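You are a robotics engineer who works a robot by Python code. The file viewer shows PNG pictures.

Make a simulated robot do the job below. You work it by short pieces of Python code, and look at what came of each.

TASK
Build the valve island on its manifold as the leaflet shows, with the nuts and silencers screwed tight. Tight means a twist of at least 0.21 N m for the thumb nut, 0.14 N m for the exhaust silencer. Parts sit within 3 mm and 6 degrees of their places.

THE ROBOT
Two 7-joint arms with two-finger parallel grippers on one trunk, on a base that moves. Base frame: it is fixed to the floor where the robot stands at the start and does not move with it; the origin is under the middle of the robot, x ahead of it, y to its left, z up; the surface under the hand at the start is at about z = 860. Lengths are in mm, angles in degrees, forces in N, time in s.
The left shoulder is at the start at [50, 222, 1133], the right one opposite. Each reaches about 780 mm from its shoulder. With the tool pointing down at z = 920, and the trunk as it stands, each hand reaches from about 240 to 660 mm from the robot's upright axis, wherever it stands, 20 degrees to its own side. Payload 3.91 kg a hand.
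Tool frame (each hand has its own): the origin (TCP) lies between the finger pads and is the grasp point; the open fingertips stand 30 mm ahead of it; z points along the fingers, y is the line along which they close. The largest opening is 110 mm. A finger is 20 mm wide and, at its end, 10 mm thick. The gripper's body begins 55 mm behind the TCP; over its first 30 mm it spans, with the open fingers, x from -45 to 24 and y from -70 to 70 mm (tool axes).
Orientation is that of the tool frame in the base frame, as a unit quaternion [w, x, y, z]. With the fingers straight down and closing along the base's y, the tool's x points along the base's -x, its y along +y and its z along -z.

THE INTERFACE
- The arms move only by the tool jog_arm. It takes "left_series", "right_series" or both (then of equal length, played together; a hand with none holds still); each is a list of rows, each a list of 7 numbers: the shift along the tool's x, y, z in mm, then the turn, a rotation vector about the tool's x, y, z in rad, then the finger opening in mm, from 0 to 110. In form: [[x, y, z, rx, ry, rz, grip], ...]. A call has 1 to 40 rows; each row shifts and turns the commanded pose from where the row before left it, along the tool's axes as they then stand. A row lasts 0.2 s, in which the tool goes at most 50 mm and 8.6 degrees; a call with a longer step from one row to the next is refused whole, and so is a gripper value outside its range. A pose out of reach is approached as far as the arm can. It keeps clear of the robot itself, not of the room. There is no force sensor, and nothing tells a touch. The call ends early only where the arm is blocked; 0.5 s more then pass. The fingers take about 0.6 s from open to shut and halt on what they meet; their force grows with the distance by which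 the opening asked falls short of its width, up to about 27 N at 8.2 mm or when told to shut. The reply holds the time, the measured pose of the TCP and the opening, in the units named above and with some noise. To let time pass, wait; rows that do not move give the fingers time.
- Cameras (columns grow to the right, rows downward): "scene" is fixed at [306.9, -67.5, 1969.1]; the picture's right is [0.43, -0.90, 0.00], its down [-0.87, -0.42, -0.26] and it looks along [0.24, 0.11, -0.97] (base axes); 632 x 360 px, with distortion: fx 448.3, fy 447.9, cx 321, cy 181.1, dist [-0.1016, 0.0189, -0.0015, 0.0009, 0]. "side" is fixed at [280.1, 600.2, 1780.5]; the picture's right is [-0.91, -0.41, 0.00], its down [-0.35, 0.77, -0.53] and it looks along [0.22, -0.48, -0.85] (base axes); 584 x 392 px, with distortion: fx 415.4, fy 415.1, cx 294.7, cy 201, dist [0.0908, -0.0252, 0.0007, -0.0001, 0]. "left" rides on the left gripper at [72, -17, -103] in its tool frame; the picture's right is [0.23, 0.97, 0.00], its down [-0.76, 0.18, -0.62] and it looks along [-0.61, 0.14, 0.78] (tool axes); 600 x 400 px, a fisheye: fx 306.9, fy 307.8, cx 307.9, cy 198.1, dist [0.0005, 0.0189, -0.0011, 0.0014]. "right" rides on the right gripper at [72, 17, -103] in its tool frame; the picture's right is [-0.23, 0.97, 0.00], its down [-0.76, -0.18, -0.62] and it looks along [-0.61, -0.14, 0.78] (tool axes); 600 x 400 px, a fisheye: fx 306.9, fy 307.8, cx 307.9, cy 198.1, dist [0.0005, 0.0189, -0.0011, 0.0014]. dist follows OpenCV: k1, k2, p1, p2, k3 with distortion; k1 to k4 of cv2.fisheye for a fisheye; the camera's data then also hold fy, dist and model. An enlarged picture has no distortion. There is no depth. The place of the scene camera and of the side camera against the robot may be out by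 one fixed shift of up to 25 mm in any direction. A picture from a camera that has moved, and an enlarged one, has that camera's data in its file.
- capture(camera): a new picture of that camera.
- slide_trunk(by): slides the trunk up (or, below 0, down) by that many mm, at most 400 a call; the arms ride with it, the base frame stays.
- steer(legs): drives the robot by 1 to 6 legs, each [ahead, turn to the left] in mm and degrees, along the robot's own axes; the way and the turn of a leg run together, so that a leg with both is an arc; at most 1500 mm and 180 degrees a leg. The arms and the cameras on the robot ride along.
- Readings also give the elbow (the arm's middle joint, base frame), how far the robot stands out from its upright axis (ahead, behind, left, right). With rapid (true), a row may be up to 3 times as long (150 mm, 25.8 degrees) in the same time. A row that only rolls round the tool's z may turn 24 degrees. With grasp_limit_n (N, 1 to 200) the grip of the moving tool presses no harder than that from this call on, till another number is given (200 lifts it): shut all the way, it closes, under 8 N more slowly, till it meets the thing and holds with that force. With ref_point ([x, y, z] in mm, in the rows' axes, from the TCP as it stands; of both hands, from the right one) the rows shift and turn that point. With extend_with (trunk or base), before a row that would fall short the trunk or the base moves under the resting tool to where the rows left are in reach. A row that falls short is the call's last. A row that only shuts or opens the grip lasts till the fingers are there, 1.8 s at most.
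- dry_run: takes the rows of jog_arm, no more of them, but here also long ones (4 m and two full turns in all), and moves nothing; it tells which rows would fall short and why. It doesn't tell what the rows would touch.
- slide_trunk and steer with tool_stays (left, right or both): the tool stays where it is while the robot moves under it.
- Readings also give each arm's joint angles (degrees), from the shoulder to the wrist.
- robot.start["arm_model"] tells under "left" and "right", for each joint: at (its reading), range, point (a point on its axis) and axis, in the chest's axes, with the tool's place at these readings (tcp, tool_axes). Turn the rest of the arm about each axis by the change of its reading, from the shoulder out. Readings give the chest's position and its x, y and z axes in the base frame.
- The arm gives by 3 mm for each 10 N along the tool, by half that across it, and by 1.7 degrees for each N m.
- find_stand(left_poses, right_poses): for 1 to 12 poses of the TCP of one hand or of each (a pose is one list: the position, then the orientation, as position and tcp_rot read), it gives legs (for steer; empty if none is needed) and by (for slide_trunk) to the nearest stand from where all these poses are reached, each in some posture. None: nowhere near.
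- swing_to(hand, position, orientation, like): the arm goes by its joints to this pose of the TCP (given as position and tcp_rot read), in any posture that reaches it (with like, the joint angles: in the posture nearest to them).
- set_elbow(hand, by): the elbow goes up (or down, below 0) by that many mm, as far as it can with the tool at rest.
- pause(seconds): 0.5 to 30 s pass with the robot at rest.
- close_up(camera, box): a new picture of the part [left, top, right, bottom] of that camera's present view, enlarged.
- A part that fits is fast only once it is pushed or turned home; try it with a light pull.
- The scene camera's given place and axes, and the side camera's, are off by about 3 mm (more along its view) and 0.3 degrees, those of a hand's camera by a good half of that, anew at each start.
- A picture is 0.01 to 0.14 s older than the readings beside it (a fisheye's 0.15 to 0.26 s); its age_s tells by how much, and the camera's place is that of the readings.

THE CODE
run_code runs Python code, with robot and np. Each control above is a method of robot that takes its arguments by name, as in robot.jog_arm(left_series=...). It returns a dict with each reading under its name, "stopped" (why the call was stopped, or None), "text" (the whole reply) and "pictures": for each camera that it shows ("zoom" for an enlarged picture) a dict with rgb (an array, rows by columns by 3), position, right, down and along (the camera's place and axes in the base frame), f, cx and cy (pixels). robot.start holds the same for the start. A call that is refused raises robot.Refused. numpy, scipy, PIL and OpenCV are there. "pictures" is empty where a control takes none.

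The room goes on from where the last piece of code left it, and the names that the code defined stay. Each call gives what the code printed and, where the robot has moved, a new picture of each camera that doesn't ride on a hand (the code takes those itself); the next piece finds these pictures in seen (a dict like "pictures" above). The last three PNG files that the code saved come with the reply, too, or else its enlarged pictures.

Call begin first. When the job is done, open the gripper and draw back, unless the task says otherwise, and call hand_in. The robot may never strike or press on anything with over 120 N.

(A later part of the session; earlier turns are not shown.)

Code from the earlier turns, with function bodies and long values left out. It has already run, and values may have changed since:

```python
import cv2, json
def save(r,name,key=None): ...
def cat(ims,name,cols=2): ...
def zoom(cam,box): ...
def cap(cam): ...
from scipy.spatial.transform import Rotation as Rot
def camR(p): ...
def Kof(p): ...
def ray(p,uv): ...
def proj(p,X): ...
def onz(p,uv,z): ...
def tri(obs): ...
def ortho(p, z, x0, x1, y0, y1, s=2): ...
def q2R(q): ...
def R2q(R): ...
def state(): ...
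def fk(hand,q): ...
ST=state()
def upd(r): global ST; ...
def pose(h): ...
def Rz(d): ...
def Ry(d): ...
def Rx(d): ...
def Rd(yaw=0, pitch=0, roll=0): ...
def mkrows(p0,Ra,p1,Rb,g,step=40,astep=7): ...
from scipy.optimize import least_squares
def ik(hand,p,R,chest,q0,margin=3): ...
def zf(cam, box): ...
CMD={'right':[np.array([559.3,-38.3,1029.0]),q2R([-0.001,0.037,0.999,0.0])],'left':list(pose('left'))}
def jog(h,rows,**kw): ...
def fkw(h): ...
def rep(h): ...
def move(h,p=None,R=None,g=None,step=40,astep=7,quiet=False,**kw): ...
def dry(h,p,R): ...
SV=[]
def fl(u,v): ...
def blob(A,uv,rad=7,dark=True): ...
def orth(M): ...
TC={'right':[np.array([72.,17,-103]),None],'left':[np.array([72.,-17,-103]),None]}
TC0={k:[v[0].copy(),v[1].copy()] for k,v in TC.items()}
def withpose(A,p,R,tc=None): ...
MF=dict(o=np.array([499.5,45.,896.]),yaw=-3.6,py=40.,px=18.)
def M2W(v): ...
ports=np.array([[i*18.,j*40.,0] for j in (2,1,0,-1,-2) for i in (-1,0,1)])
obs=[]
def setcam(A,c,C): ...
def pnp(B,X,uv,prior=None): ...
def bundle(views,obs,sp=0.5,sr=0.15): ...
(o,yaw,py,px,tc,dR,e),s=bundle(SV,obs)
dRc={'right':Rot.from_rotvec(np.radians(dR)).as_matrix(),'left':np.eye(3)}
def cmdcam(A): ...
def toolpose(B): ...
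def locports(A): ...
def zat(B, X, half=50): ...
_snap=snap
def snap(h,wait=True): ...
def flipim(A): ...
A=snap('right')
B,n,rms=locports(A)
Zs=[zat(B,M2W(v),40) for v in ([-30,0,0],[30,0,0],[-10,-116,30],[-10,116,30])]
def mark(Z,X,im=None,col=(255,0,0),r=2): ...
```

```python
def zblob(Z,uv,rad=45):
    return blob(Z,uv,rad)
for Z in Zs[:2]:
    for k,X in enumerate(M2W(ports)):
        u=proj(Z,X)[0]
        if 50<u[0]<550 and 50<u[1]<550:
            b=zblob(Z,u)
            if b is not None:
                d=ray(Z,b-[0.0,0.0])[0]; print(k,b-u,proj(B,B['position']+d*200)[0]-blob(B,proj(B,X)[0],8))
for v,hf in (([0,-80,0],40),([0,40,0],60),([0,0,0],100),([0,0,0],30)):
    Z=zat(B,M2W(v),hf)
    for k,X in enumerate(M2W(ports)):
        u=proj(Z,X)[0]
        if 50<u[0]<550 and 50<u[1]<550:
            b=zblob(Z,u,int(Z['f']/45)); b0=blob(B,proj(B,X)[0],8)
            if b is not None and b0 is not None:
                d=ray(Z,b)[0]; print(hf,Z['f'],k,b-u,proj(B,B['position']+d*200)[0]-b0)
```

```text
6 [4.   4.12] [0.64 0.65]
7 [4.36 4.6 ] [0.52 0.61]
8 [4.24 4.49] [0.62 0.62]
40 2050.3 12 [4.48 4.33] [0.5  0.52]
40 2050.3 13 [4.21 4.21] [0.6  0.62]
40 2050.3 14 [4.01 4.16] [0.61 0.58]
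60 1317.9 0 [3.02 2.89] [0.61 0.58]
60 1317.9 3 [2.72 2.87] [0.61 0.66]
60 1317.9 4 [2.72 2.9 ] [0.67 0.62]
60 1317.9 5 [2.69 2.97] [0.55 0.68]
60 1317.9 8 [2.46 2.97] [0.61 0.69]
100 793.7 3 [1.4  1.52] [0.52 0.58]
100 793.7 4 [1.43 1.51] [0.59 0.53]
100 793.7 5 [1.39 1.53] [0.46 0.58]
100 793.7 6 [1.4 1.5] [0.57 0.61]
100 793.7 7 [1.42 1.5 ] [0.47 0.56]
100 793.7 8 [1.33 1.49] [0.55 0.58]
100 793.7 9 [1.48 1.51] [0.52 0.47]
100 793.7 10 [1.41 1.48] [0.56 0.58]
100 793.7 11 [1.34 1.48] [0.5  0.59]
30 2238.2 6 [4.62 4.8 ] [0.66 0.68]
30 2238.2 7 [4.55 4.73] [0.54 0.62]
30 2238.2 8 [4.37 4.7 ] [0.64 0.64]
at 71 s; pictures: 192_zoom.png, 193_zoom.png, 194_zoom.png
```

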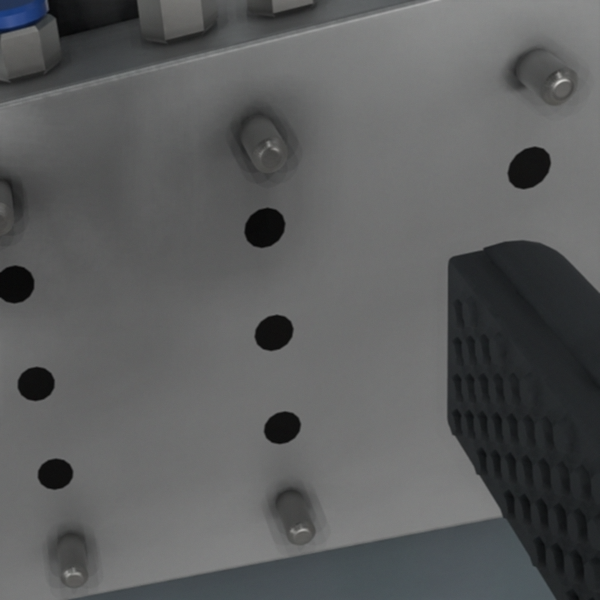

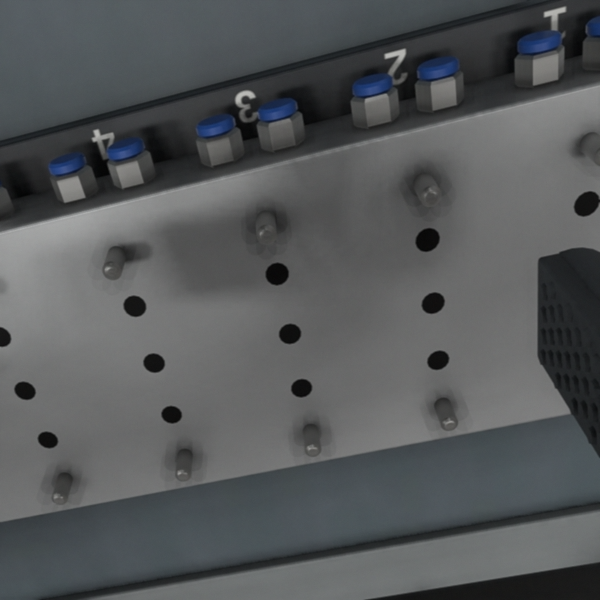

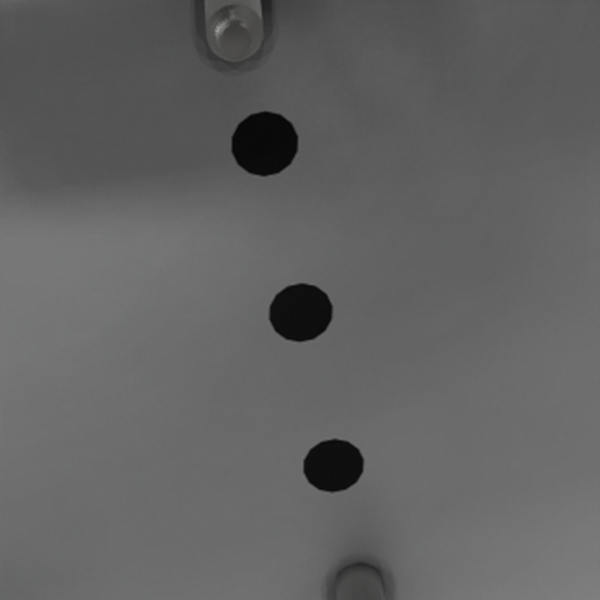

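```python
def fixz(Z):
    d=0.68*Z['f']/307-0.35; Z['cx']+=d; Z['cy']+=d; return Z
_zat=zat
def zat(B,X,half=50): return fixz(_zat(B,X,half))
for Z in Zs: fixz(Z)
def W2M(X): return (np.array(X)-MF['o'])@Rz(MF['yaw'])
def zfl(u,v): return (599-u%600,599-v%600)
def height(Z,base,top,z0):
    b=onz(Z,[base],z0)[0]; d=ray(Z,top)[0]; c=Z['position']
    t=((b-c)[:2]@d[:2])/(d[:2]@d[:2]); X=c+d*t; return b,X
z0=MF['o'][2]
for Z,b,t in [(Zs[0],(304,307),(301,263)),(Zs[1],(896,262),(890,202)),(Zs[3],(1053,962),(835,824)),(Zs[2],(188,1042),(358,793))]:
    bb,tt=height(Z,zfl(*b),zfl(*t),z0); print(W2M(bb),W2M(tt), 'mm/px',((bb-Z['position'])@Z['along'])/Z['f'])
GV=[]
for P in ([470,-150,1000],[470,-230,960],[450,-330,960],[500,-300,990]):
    move('right',P,Rd(-4)); GV.append(snap('right'))
cat([flipim(a) for a in GV],'a.png')
```

```text
[-33.06   0.16   0.  ] [-33.07   0.13  12.3 ] mm/px 0.10118811950895795
[33.38 -0.06  0.  ] [33.37 -0.22 11.44] mm/px 0.10964294437832792
[-13.2  114.68   0.  ] [-13.58 115.01  52.28] mm/px 0.14692551686925406
[ -13.69 -114.5     0.  ] [ -13.8  -114.58   53.  ] mm/px 0.12836325187604228
r cmd [ 470. -150. 1000.] ypr -4.0 -0.0 0.0 d [-1.4 -1.  -1.8] fk [-1.3   1.5  -1.42] dr [-0.01 -0.23  0.1 ] g 109.8 q [100  49 -87 132 -79  93 -92] cz 1132.9
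r cmd [ 470. -230.  960.] ypr -4.0 -0.0 0.0 d [-1.3  0.2  0.2] fk [-0.18  1.58  0.02] dr [-0.01 -0.34  0.1 ] g 109.8 q [  94   67  -90  136  -87   91 -108] cz 1132.9
r cmd [ 450. -330.  960.] ypr -4.0 -0.0 0.0 d [-0.3 -1.4 -0.1] fk [ 0.27 -0.66 -0.83] dr [-0.01 -0.34 -0.01] g 109.8 q [  92   90  -88  135  -88   92 -131] cz 1132.9
r cmd [ 500. -300.  990.] ypr -4.0 -0.0 0.0 d [-0.2  0.4 -0.2] fk [-0.88 -0.5  -0.73] dr [-0.   -0.11 -0.01] g 109.8 q [  95   76  -86  126  -84   97 -126] cz 1135.1
at 77 s; pictures: scene, side, a.png
```

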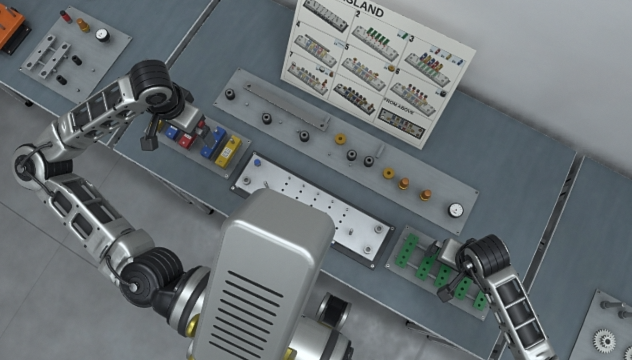

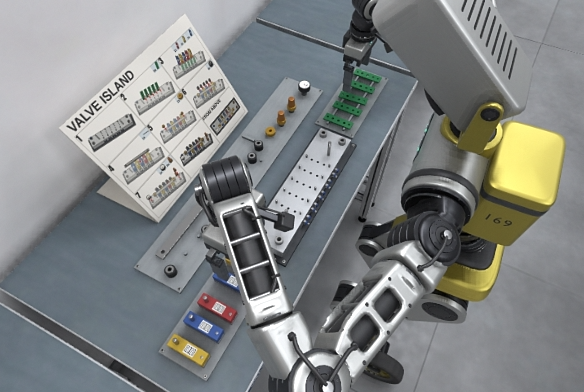

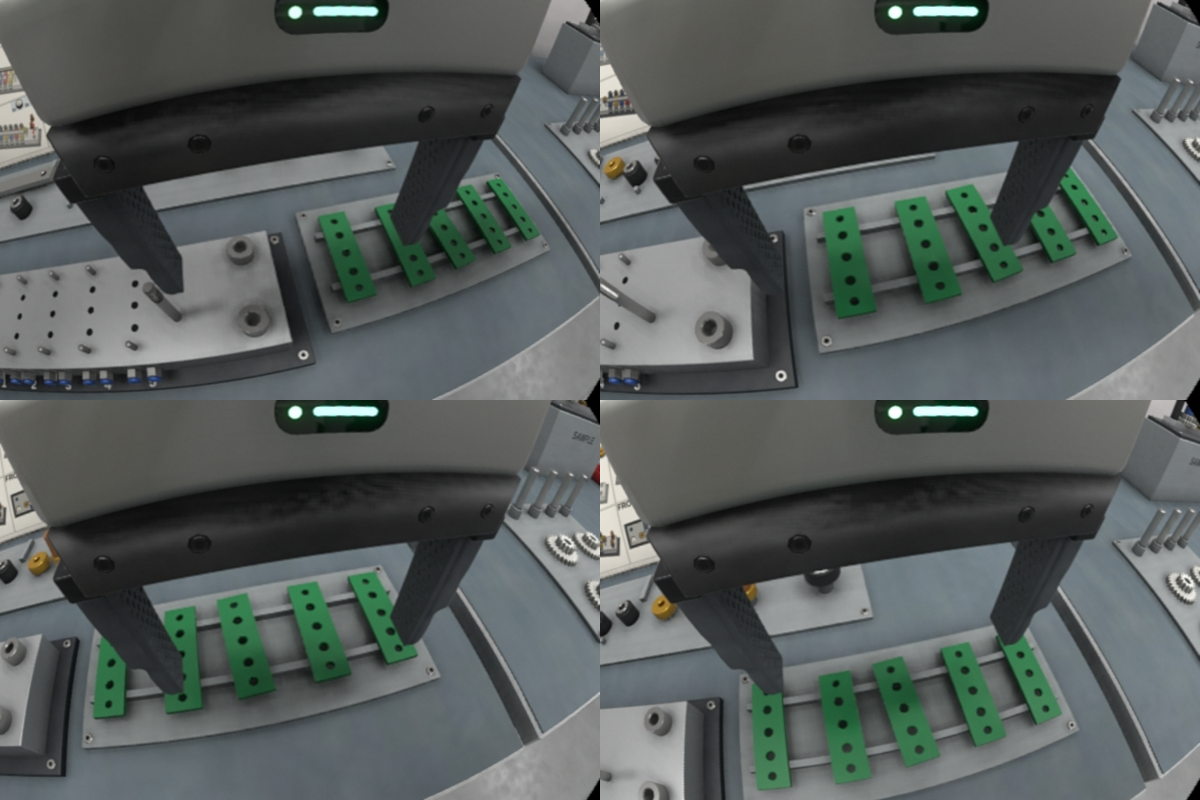

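```python
GB=[cmdcam(a) for a in GV]
print(tri([(GB[0],fl(344,255)),(GB[1],fl(248,257)),(GB[3],fl(170,337))]))
print(tri([(GB[2],fl(317,226)),(GB[1],fl(450,228)),(GB[3],fl(372,290))]))
cat([ortho(GB[2],875,430,570,-470,-170,4),ortho(GB[3],875,430,570,-470,-170,4)],'b.png',1)
move('right',[430,-250,930],Rd(-4,15)); A=snap('right'); B=cmdcam(A); GV.append(A); GB.append(B)
Zs=[zat(B,X,45) for X in ([470,-255,875],[520,-255,875])]
cat([flipim(A)]+[flipim(z) for z in Zs],'a.png',3)
```

```text
(array([ 502.8 , -206.38,  878.02]), array([2.36, 1.61, 2.82]))
(array([ 486.75, -358.74,  884.76]), array([3.11, 8.81, 5.87]))
t: 78.3
left_position: [500.5, 333.3, 1099.4]
left_tcp_rot: [0.0, 0.034, 0.999, 0.001]
left_grip_width: 110.3
left_joint angles: [115.2, 75.2, -87.0, 115.8, 108.5, -111.5, 40.4]
left_elbow: [300.4, 504.6, 1178.6]
right_position: [457.5, -269.5, 951.5]
right_tcp_rot: [0.082, 0.037, 0.996, -0.005]
right_grip_width: 109.8
right_joint angles: [89.3, 80.9, -88.6, 143.9, -98.2, 87.0, -112.9]
right_elbow: [278.0, -513.6, 1133.1]
right hand out of reach, approached as far as the arm can: row 2 (row 2: joint 4 at its end (1 is at the shoulder); short by 4.0 mm and 1.0 degrees)
right joints allow a turn about the tool's z of: [280.0, -50.0]
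trunk travel left (down, up): [-375.0, 107.0]
robot x, y, heading: [162.0, -4.4, -0.1]
stands out: [387.0, 293.0, 568.0, 572.0]
chest position: [160.5, 0.1, 1135.1]
chest axes: [[1.0, -0.0014, -0.0001], [0.0014, 1.0, -0.0001], [0.0001, 0.0001, 1.0]]
r cmd [ 430. -250.  930.] ypr -4.0 15.0 0.0 d [ 27.5 -19.5  21.5] fk [ 26.37 -18.47  20.06] dr [ 0.18  5.58 -0.28] g 109.8 q [  89   81  -89  144  -98   87 -113] cz 1135.1
at 79 s; pictures: scene, side, b.png, a.png
```

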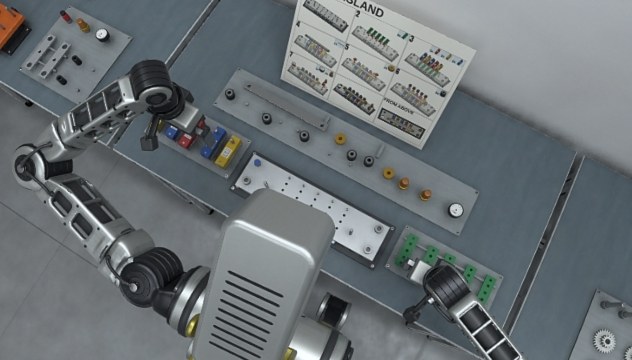

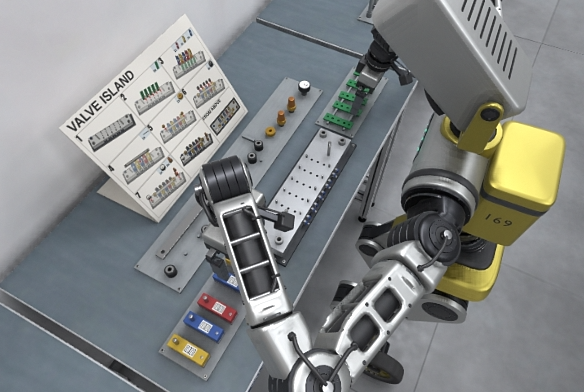

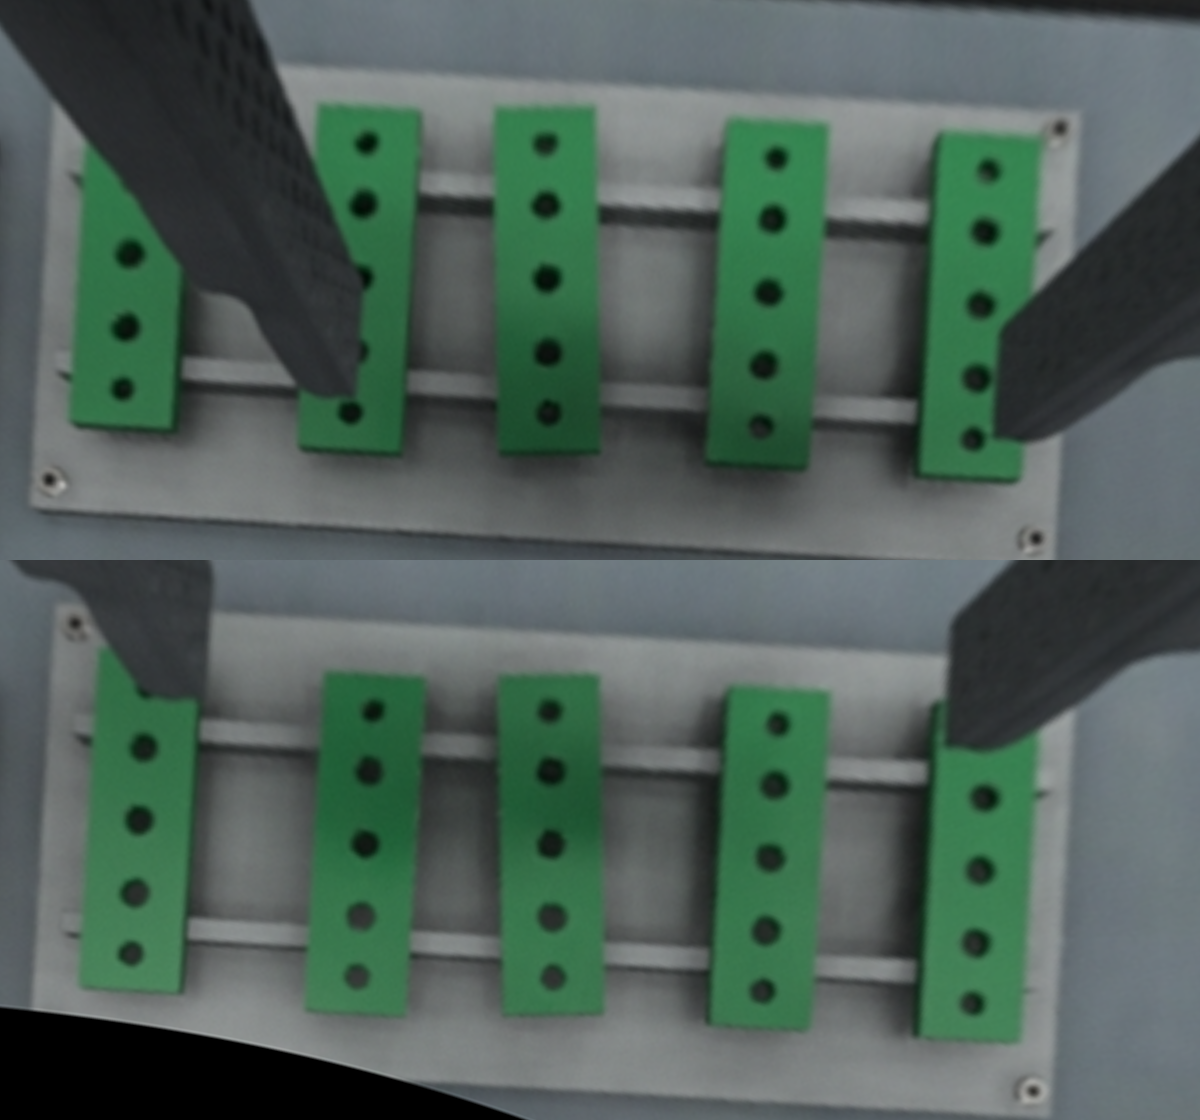

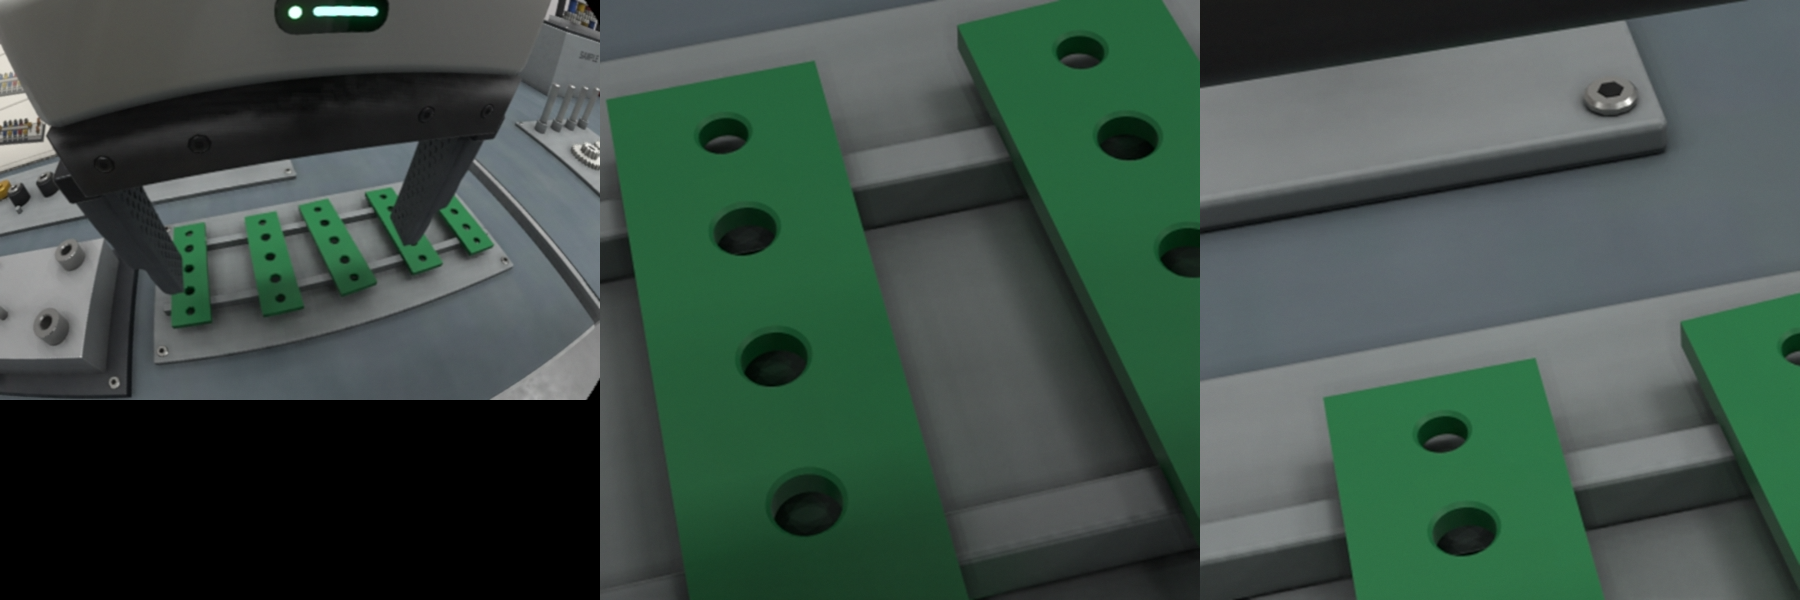

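```python
def sync(h,n=6):
    # estimate the offset between tracked command and true pose from readings around small moves
    ds=[];rs=[]; p0=CMD[h][0].copy()
    for d in ([3,0,0],[0,3,0],[0,0,3],[-3,0,0],[0,-3,0],[0,0,0],[3,3,3],[0,0,0])[:n]:
        move(h,p0+d,quiet=True); pm,Rm=pose(h); ds.append(pm-CMD[h][0]); rs.append(Rot.from_matrix(Rm@CMD[h][1].T).as_rotvec())
    d=np.mean(ds,0); r=np.mean(rs,0); CMD[h]=[CMD[h][0]+d,Rot.from_rotvec(r).as_matrix()@CMD[h][1]]; dRc[h]=np.eye(3)
    print('sync',h,d,np.degrees(r))
CMD['right']=list(pose('right'))
move('right',[490,-200,1010],Rd(-4)); move('right',[480,20,1010],Rd(-4)); sync('right',8); move('right',[480,20,1000],Rd(-4))
A=snap('right'); B,n,rms=locports(A); p,R=toolpose(B); print(p-CMD['right'][0],np.degrees(Rot.from_matrix(R@CMD['right'][1].T).as_rotvec()),n,rms)
FZ=[]
def toolcam(A): return withpose(A,np.zeros(3),np.eye(3))
for g in (100,60,30,10):
    move('right',g=g,quiet=True); A=snap('right'); w=ST['right_grip_width']; T=toolcam(A); print(w)
    FZ.append((w,[zat(T,[0,s*w/2,22],50) for s in (1,-1)]))
ims=[]
for w,zz in FZ:
    for s,Z in zip((1,-1),zz): ims.append(mark(Z,[[10,s*w/2,30],[-10,s*w/2,30],[0,s*w/2,30],[10,s*w/2,20],[-10,s*w/2,20]])[::-1,::-1])
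cat(ims[:4],'a.png'); cat(ims[4:],'b.png')
```

```text
r cmd [ 490. -200. 1010.] ypr -4.0 -0.0 0.0 d [-2.2  0.8  0.3] fk [-0.96 -0.07 -0.72] dr [-0.12 -0.11  0.45] g 109.8 q [ 100   58  -86  129  -78   96 -104] cz 1134.2
r cmd [ 480.   20. 1010.] ypr -4.0 -0.0 0.0 d [-2.5  1.1  0.4] fk [-2.24  1.52 -0.35] dr [-0.24 -0.34  0.45] g 109.8 q [102  12 -88 110 -78  91 -78] cz 1131.4
sync right [-1.85  1.35  0.31] [-0.09 -0.21  0.45]
r cmd [ 480.   20. 1000.] ypr -4.0 -0.0 0.0 d [-0.6 -0.8  0.2] fk [-0.34 -0.68 -1.51] dr [ 0.34 -0.01 -0.36] g 109.8 q [100  13 -89 111 -79  89 -78] cz 1131.4
[-1.05 -0.    0.2 ] [ 0.13 -0.24 -0.14] 14 0.07751234645369842
99.9
60.2
30.1
9.9
at 91 s; pictures: scene, side, a.png, b.png
```

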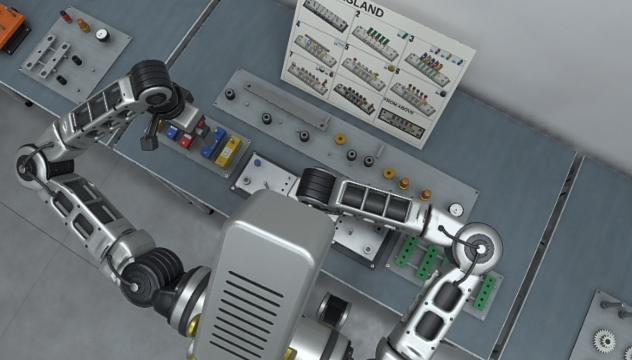

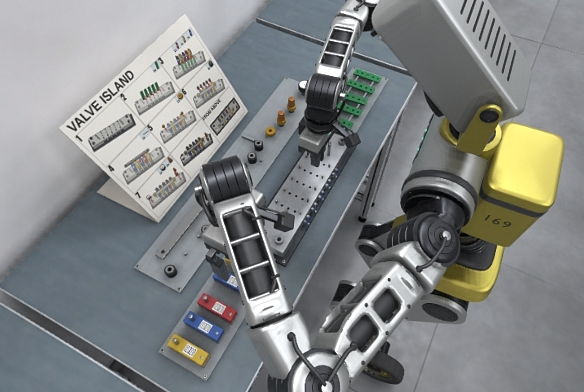

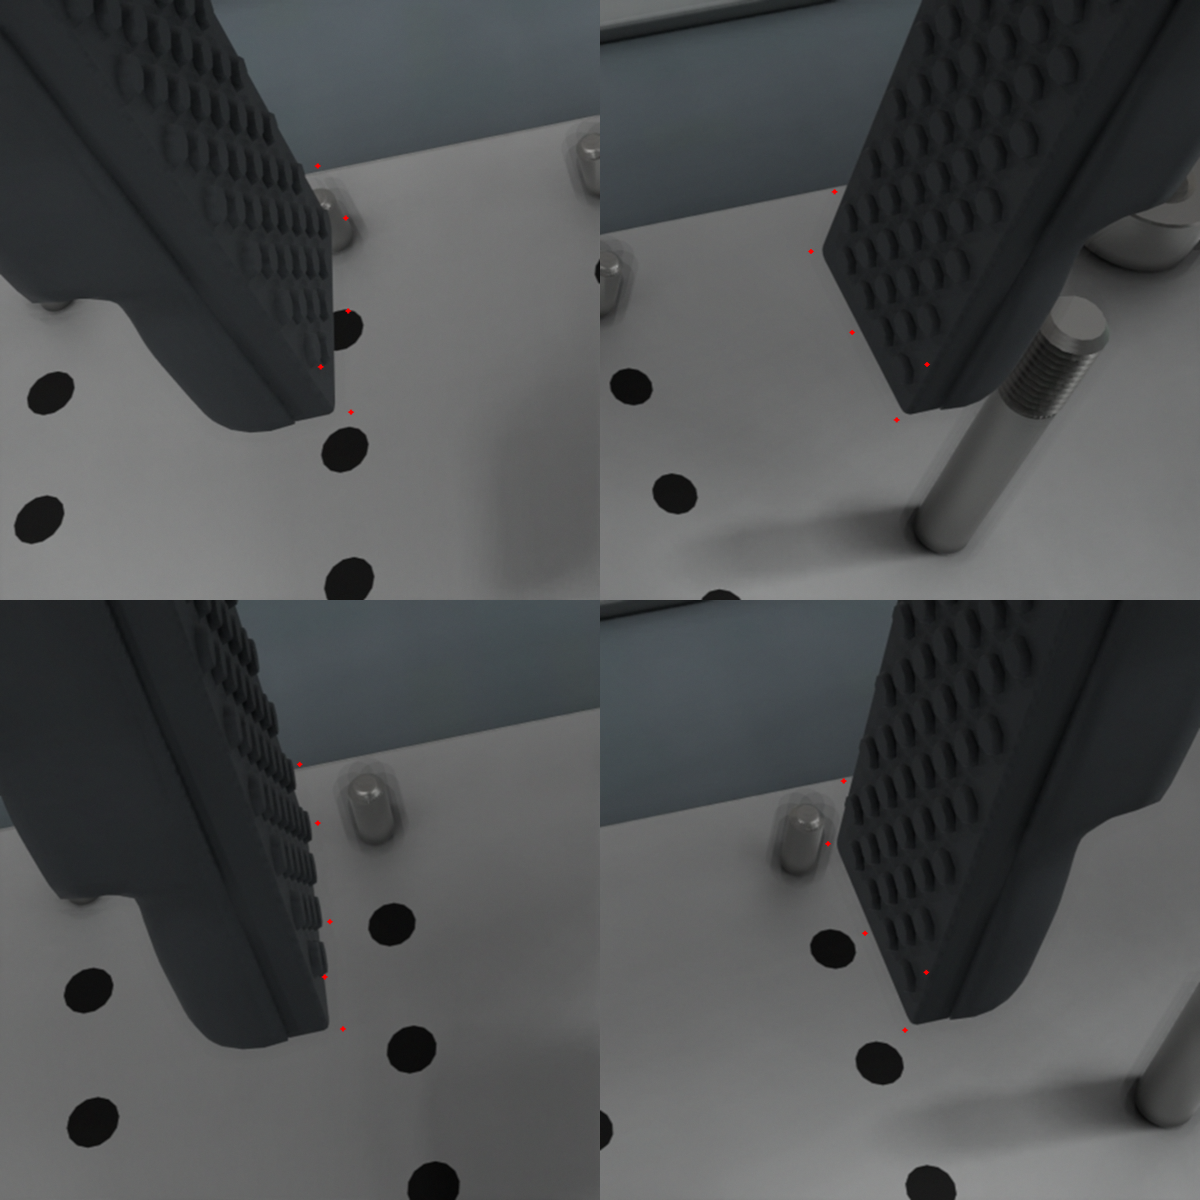

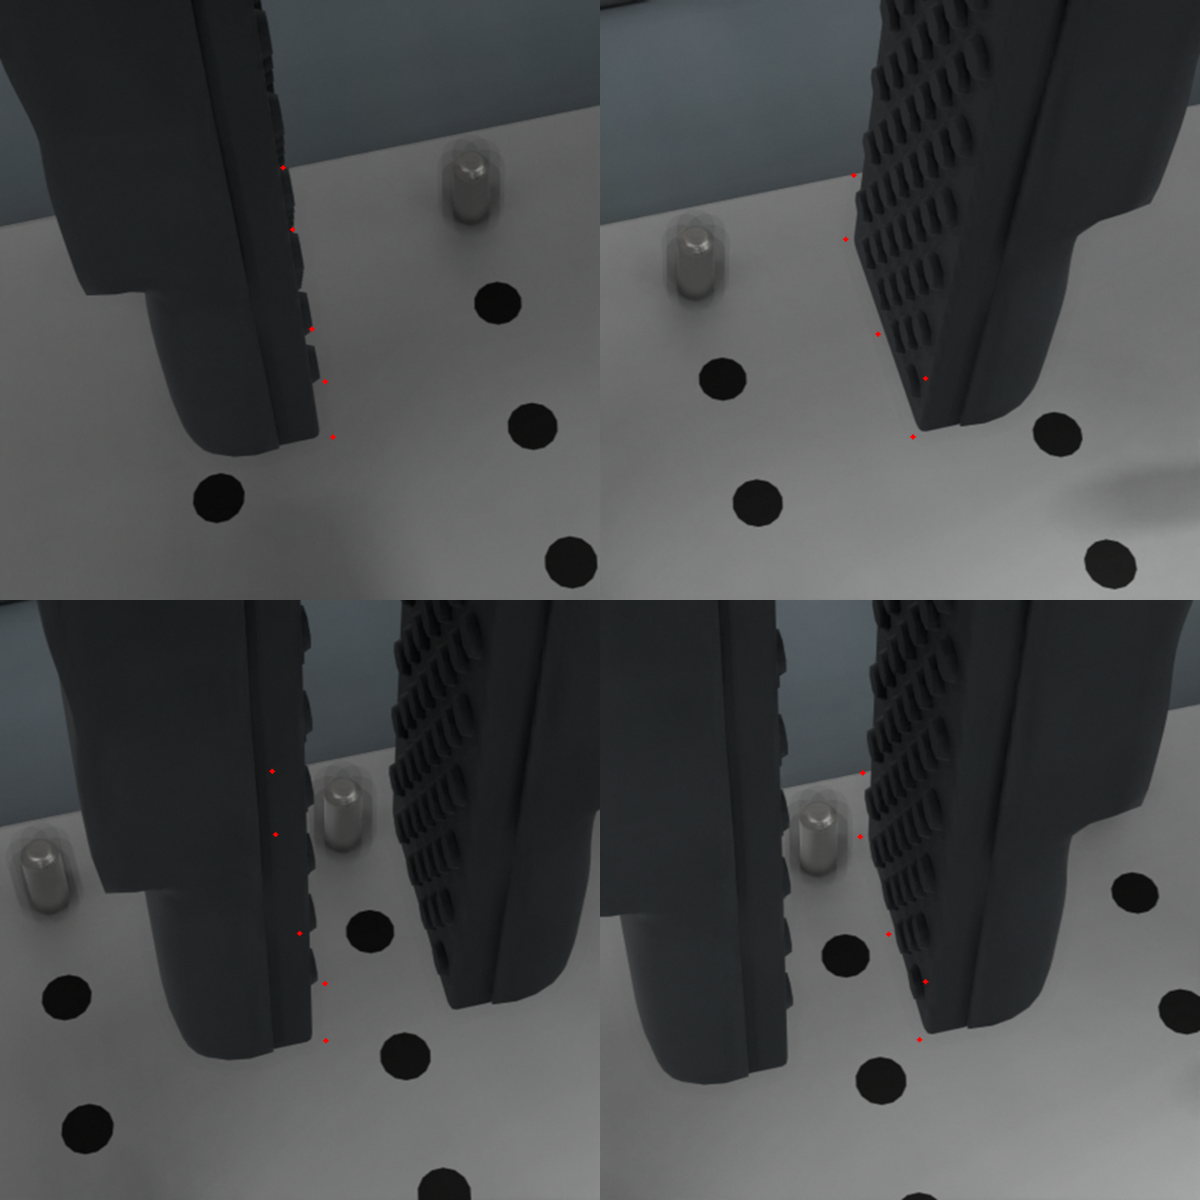

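```python
pts=[[(334,411),(907,413)],[(328,1028),(914,1024)],[(319,435),(923,431)],[(311,1040),(930,1033)]]
def tipfit(FZ,pts):
    for i,s in enumerate((1,-1)):
        o=[]
        for (w,zz),pp in zip(FZ,pts):
            Z=dict(zz[i]); Z['position']=Z['position']-[0,s*w/2,0]; o.append((Z,zfl(*pp[i])))
        print(s,tri(o))
tipfit(FZ,pts)
# gasket fit by edges
def sample(img,uv):
    return cv2.remap(img,uv[...,0].astype(np.float32),uv[...,1].astype(np.float32),cv2.INTER_LINEAR,borderMode=cv2.BORDER_CONSTANT,borderValue=np.nan)
hx=np.array([-33,-18,0,18,33.])
# hole centres from the ortho pictures (z=875): pixel -> world -> back to picture -> triangulate
def o2w(u,v): return [570-v/4,-170-u/4,875]
pa=[((130,254),(139,820)),((366,143),(373,711)),((547,279),(551,844)),((768,293),(770,858)),((980,305),(980,871)),((549,412),(553,977)),((545,143),(549,711))]
for a,b in pa:
    print(tri([(GB[2],proj(GB[2],o2w(*a))[0]),(GB[3],proj(GB[3],o2w(b[0],b[1]-560))[0])]))
```

```text
1 (array([10.11,  1.13, 29.01]), array([0.07, 0.07, 0.08, 0.1 ]))
-1 (array([10.  , -0.83, 29.26]), array([0.09, 0.1 , 0.06, 0.05]))
(array([ 502.61, -206.37,  881.15]), array([0.5, 0.5]))
(array([ 528.94, -263.4 ,  881.68]), array([0.32, 0.32]))
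(array([ 497.48, -306.94,  879.49]), array([0.2, 0.2]))
(array([ 494.27, -360.87,  879.03]), array([0.05, 0.05]))
(array([ 491.02, -412.34,  879.41]), array([0.11, 0.11]))
(array([ 464.89, -307.41,  879.76]), array([0.18, 0.18]))
(array([ 529.42, -306.35,  880.94]), array([0.08, 0.08]))
at 91 s; pictures: none, as the robot has not moved
```

```python
from scipy.spatial import ConvexHull
from scipy.ndimage import gaussian_filter1d
def boxpts(l,w,z0,z1): return np.array([[sx*l/2,sy*w/2,z] for sx in(1,-1) for sy in(1,-1) for z in(z0,z1)])
def cylpts(r,z0,z1,r1=None,n=48):
    a=np.arange(n)*2*np.pi/n; r1=r if r1 is None else r1
    return np.r_[np.c_[r*np.cos(a),r*np.sin(a),np.full(n,z0)],np.c_[r1*np.cos(a),r1*np.sin(a),np.full(n,z1)]]
def pin_proj(B,X):
    c=(X-B['position'])@np.linalg.inv(camR(B)).T; return c[:,:2]/c[:,2:]
def silh(B,V,step=1.5):
    # returns (i,j,t) samples on the outline of the convex body V (world)
    hv=ConvexHull(pin_proj(B,V)).vertices; out=[]
    for a,b in zip(hv,np.roll(hv,-1)):
        Ln=np.linalg.norm(V[a]-V[b]); n=max(1,int(Ln/step))
        for t in (np.arange(n)+.5)/n: out.append((a,b,t))
    return np.array(out)
def spts(V,sm):
    a=sm[:,0].astype(int);b=sm[:,1].astype(int);t=sm[:,2:3]; return V[a]*(1-t)+V[b]*t,V[b]-V[a]
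def green(rgb):
    f=cv2.GaussianBlur(rgb.astype(np.float32),(0,0),0.6); return (f[...,1]-0.5*(f[...,0]+f[...,2]))/(f.sum(2)/3+15)
def fingermask(B,w):
    # polygons of both fingers in this picture (camera pose B, tool pose from it)
    p,R=toolpose(B); m=np.zeros(B['rgb'].shape[:2],np.uint8)
    for s in (1,-1):
        for (y0,y1,z0,z1,xw) in ((-0.5,10.5,0,30.5,10.6),(-0.5,16,-55,7,11.5)):
            V=np.array([[x,s*(w/2+y),z] for x in(-xw,xw) for y in(y0,y1) for z in np.linspace(z0,z1,6)])@R.T+p
            uv=proj(B,V); cv2.fillConvexPoly(m,cv2.convexHull(np.round(np.clip(uv,-3000,3000)).astype(np.int32)),1)
    V=np.array([[x,y,z] for x in(-45,24) for y in np.linspace(-70,70,9) for z in (-56,-70)])@R.T+p
    if 'dist' in B:
        uv=proj(B,V); cv2.fillConvexPoly(m,cv2.convexHull(np.round(uv).astype(np.int32)),1)
    return m
def edgefit(views,model,x0,score,rng_mm=(4,2,1,0.7),prior=None,thr=0.15,draw=None):
    # model(x)-> list of convex vertex arrays (world); score(rgb): high inside
    x=np.array(x0,float); Ss=[score(B['rgb']) for B in views]; Ms=[fingermask(B,B['w']) if 'w' in B else None for B in views]
    for rg in rng_mm:
        data=[]
        for B,Sc,Mk in zip(views,Ss,Ms):
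            for bi,V in enumerate(model(x)):
                sm=silh(B,V); P,T=spts(V,sm); uv=proj(B,P); tt=proj(B,P+T/np.linalg.norm(T,axis=1,keepdims=True)*.1)-uv
                tt/=np.linalg.norm(tt,axis=1,keepdims=True)+1e-12; nn=np.c_[tt[:,1],-tt[:,0]]
                ppm=B['f']/np.linalg.norm(V.mean(0)-B['position']); R_=max(rg*ppm,2.5); ds=np.arange(-R_-2,R_+2.01,0.5)
                G=uv[:,None,:]+ds[None,:,None]*nn[:,None,:]; prof=sample(Sc,G)
                ok=~np.isnan(prof).any(1)
                if Mk is not None: ok&=np.nan_to_num(sample(Mk.astype(np.float32),G)).max(1)<0.01
                prof=np.nan_to_num(prof); g=-gaussian_filter1d(prof,2,axis=1,order=1,mode='nearest')
                k=g.argmax(1); ok&=(k>2)&(k<len(ds)-3); k=np.clip(k,3,len(ds)-4); ii=np.arange(len(k))
                ok&=(prof[ii,np.clip(k-5,0,None)]-prof[ii,np.clip(k+5,None,len(ds)-1)])>thr
                a,b,c=g[ii,k-1],g[ii,k],g[ii,k+1]; d=ds[k]+0.5*0.5*(a-c)/np.minimum(a-2*b+c,-1e-9)
                if ok.sum(): data.append((B,bi,sm[ok],(uv+d[:,None]*nn)[ok],nn[ok],ppm))
        def f(x):
            Vs=model(x); r=[(((proj(B,spts(Vs[bi],sm)[0])-e)*nn).sum(1))/ppm/0.15 for B,bi,sm,e,nn,ppm in data]
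            if prior is not None: r.append((x-x0)/np.array(prior))
            return np.concatenate(r)
        s=least_squares(f,x,loss='cauchy',f_scale=max(1,rg)); x=s.x
    n=sum(len(d[2]) for d in data); info=dict(n=n,med=float(np.median(np.abs(s.fun[:n]))*0.15),sd=np.sqrt(np.diag(np.linalg.pinv(s.jac.T@s.jac))))
    ims=[]
    for B in views:
        im=B['rgb'].copy()
        for V in model(x): im=mark(B,spts(V,silh(B,V,2.5))[0],im,(255,0,0),1)
        ims.append(im[::-1,::-1])
    info['ims']=ims
    return x,info
def place(V,x): return V@(Rz(x[3])@Ry(x[4])@Rx(x[5])).T+x[:3]
def snapw(h,wait=True):
    A=snap(h,wait); A['w']=ST[h+'_grip_width']; return A
_zat2=zat
def zat(B,X,half=50):
    Z=_zat2(B,X,half)
    if 'w' in B: Z['w']=B['w']
    return Z
GK=[np.array(v) for v in ([502.6,-206.4,879,-3.5],[496.5,-262,879,-3.5],[497.5,-307,879,0.8],[494.3,-361,879,-3.4],[491,-412.3,879,-3.4])]
views=[]
for P in ([490,-190,960],[500,-225,950],[470,-205,945]):
    move('right',np.array(P)+[0,0,45] if P[1]==-190 else P,Rd(-4),g=90,quiet=True); move('right',P,quiet=True); B=cmdcam(snapw('right')); views.append(zat(B,GK[0][:3],75))
x,info=edgefit(views,lambda x:[place(boxpts(x[4],x[5],-x[6],0),np.r_[x[:4],0,0])],np.r_[GK[0],84,24,3],green)
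print(x,info['n'],info['med'],info['sd']); cat(info['ims'],'a.png',3)
for Z in views:
    x1,i1=edgefit([Z],lambda y:[place(boxpts(x[4],x[5],-x[6],0),np.r_[y[:4],0,0])],x[:4],green); print(x1,i1['med'])
```

```text
[ 501.14 -204.35  886.04   -3.46   81.42   24.16    0.84] 423 0.06560015433298798 [0.08 0.02 0.16 0.03 0.18 0.04 0.37]
[ 501.39 -204.65  884.82   -3.45] 0.07013624455719793
[ 502.42 -204.43  885.35   -3.47] 0.08935708222780986
[ 501.02 -204.22  885.95   -3.47] 0.08895298067985237
at 97 s; pictures: scene, side, a.png
```

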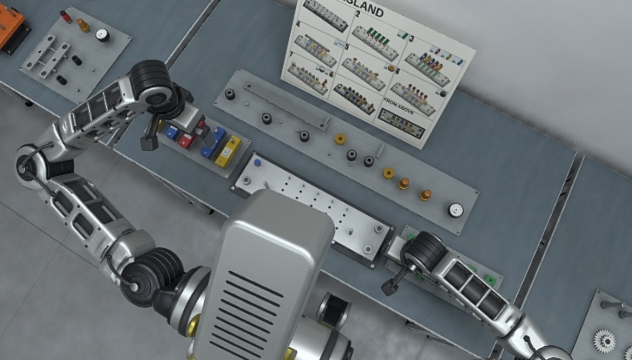

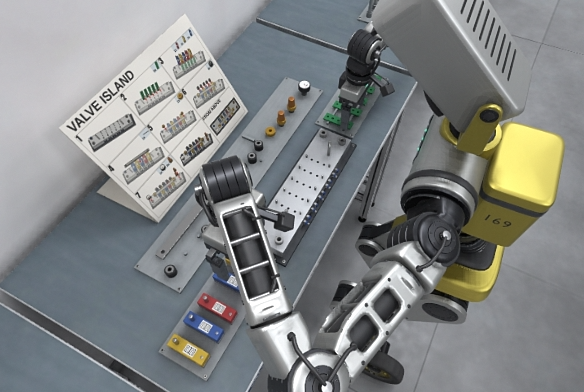

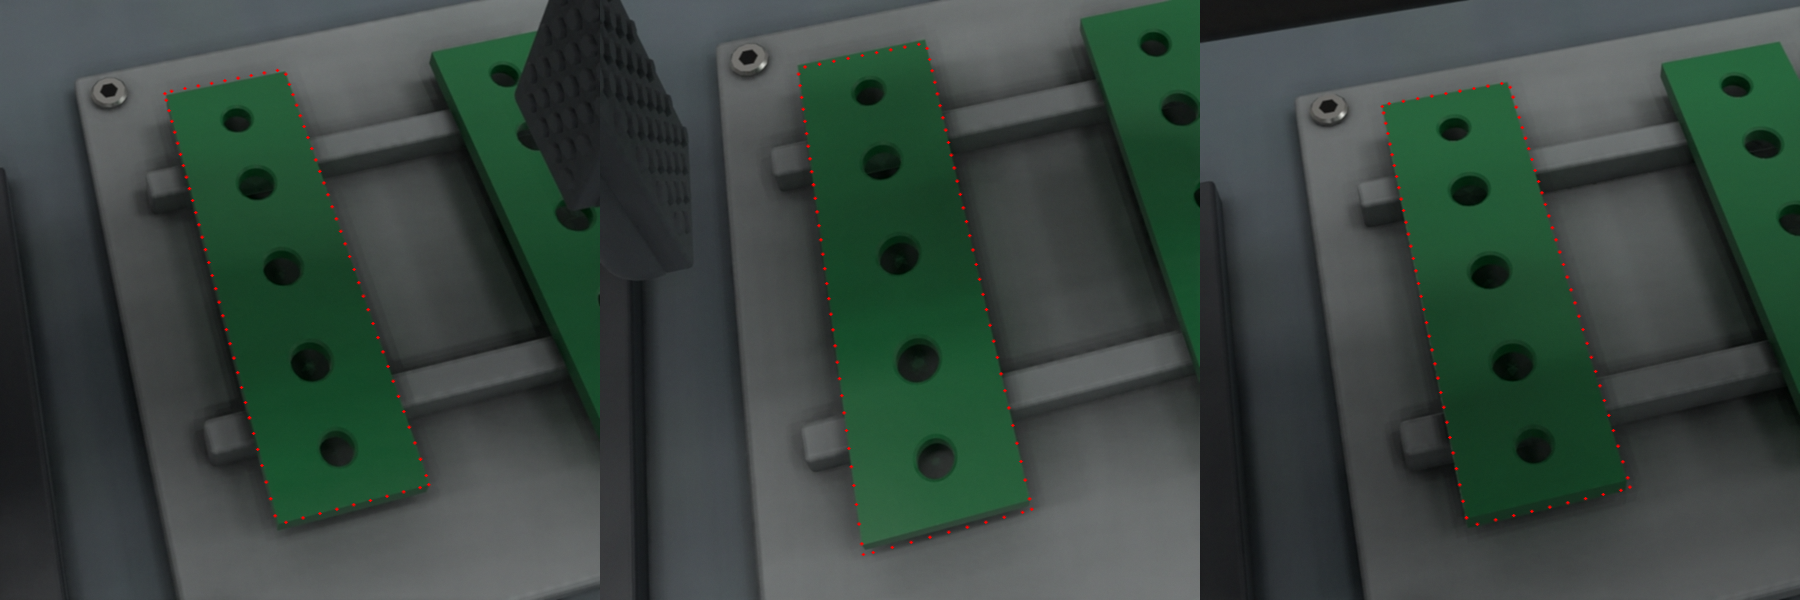

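```python
def orthoL(B,c,yaw,lx,ly,s=8,grid=10,gain=1.0):
    # rectified view on the horizontal plane through c; up=+x', right=-y'
    xs=np.arange(lx,-lx-1e-6,-1/s); ys=np.arange(ly,-ly-1e-6,-1/s); Y,X=np.meshgrid(ys,xs)
    P=np.c_[X.ravel(),Y.ravel(),np.zeros(X.size)]@Rz(yaw).T+c
    uv=proj(B,P).reshape(X.shape+(2,)).astype(np.float32); im=cv2.remap(B['rgb'],uv[...,0],uv[...,1],cv2.INTER_CUBIC)
    im=np.clip(im*gain,0,255).astype(np.uint8)
    if grid:
        for gx in np.arange(-(lx//grid)*grid,lx+.1,grid):
            for gy in np.arange(-(ly//grid)*grid,ly+.1,grid):
                cv2.drawMarker(im,(int(round((ly-gy)*s)),int(round((lx-gx)*s))),(255,255,0) if gx==0 and gy==0 else (255,60,60),cv2.MARKER_CROSS,7,1)
    return im
cat([orthoL(Z,np.array([503.5,-205,880]),-3.47,50,20,10,10,1.8) for Z in views],'a.png',3)
```

```text
at 97 s; pictures: a.png
```

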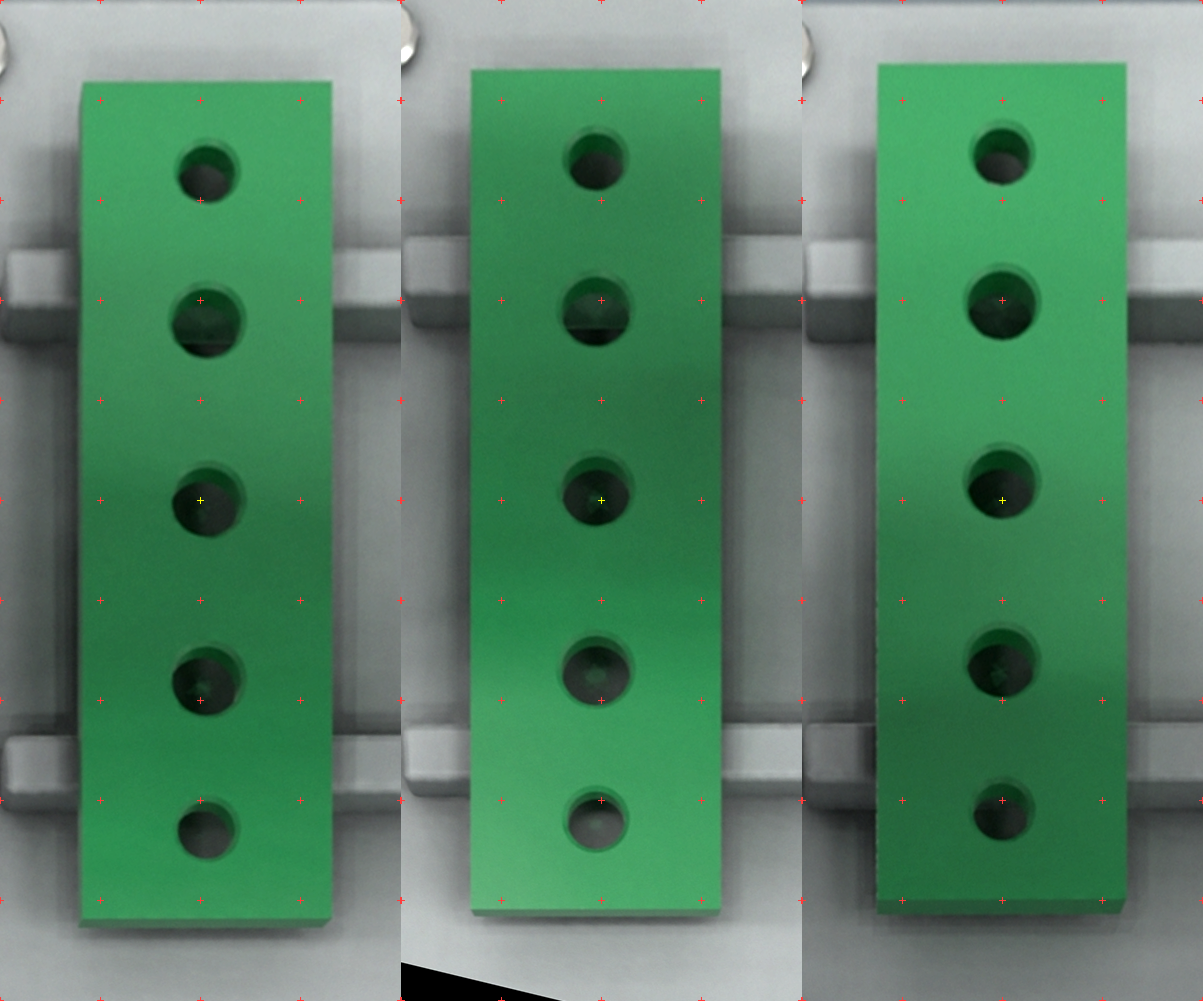

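```python
GV4=boxpts(84,25,-4,0)
def fitgasket(Z,x0,free=4,prior=None):
    if free==4:
        return edgefit([Z],lambda y:[place(GV4,np.r_[y,0,0])],x0[:4],green,prior=prior)
    return edgefit([Z],lambda y:[place(GV4,y)],x0,green,prior=prior)
for Z in views:
    x1,i1=fitgasket(Z,np.r_[503.5,-205,880,-3.5]); print(x1,i1['med'])
GK[0]=np.r_[503.9,-205,879.8,-3.47]
def gtarget(g,z,off=6): return np.r_[g[:2]+(Rz(g[3])@[off,0,0])[:2],z]
def hover_g(i,z=925):
    g=GK[i]; move('right',gtarget(g,z+4),Rd(g[3]),g=38,quiet=True); move('right',gtarget(g,z),quiet=True)
    B=cmdcam(snapw('right')); Z=zat(B,g[:3]-[8,0,0],95); x,info=fitgasket(Z,g); print('gasket',i,x,info['n'],round(info['med'],3),'moved',x-g); GK[i]=x
    return B,Z,info
B,Z,info=hover_g(0); cat([flipim(B)]+info['ims'],'a.png')
```

```text
[ 505.18 -206.46  877.17   -3.41] 0.02531293452105284
[ 504.69 -204.51  879.94   -3.48] 0.05261052337708439
[ 506.03 -205.25  878.94   -3.46] 0.0290928880298136
gasket 0 [ 507.29 -206.83  877.62   -3.25] 146 0.041 moved [ 3.39 -1.83 -2.18  0.22]
at 99 s; pictures: scene, side, a.png
```

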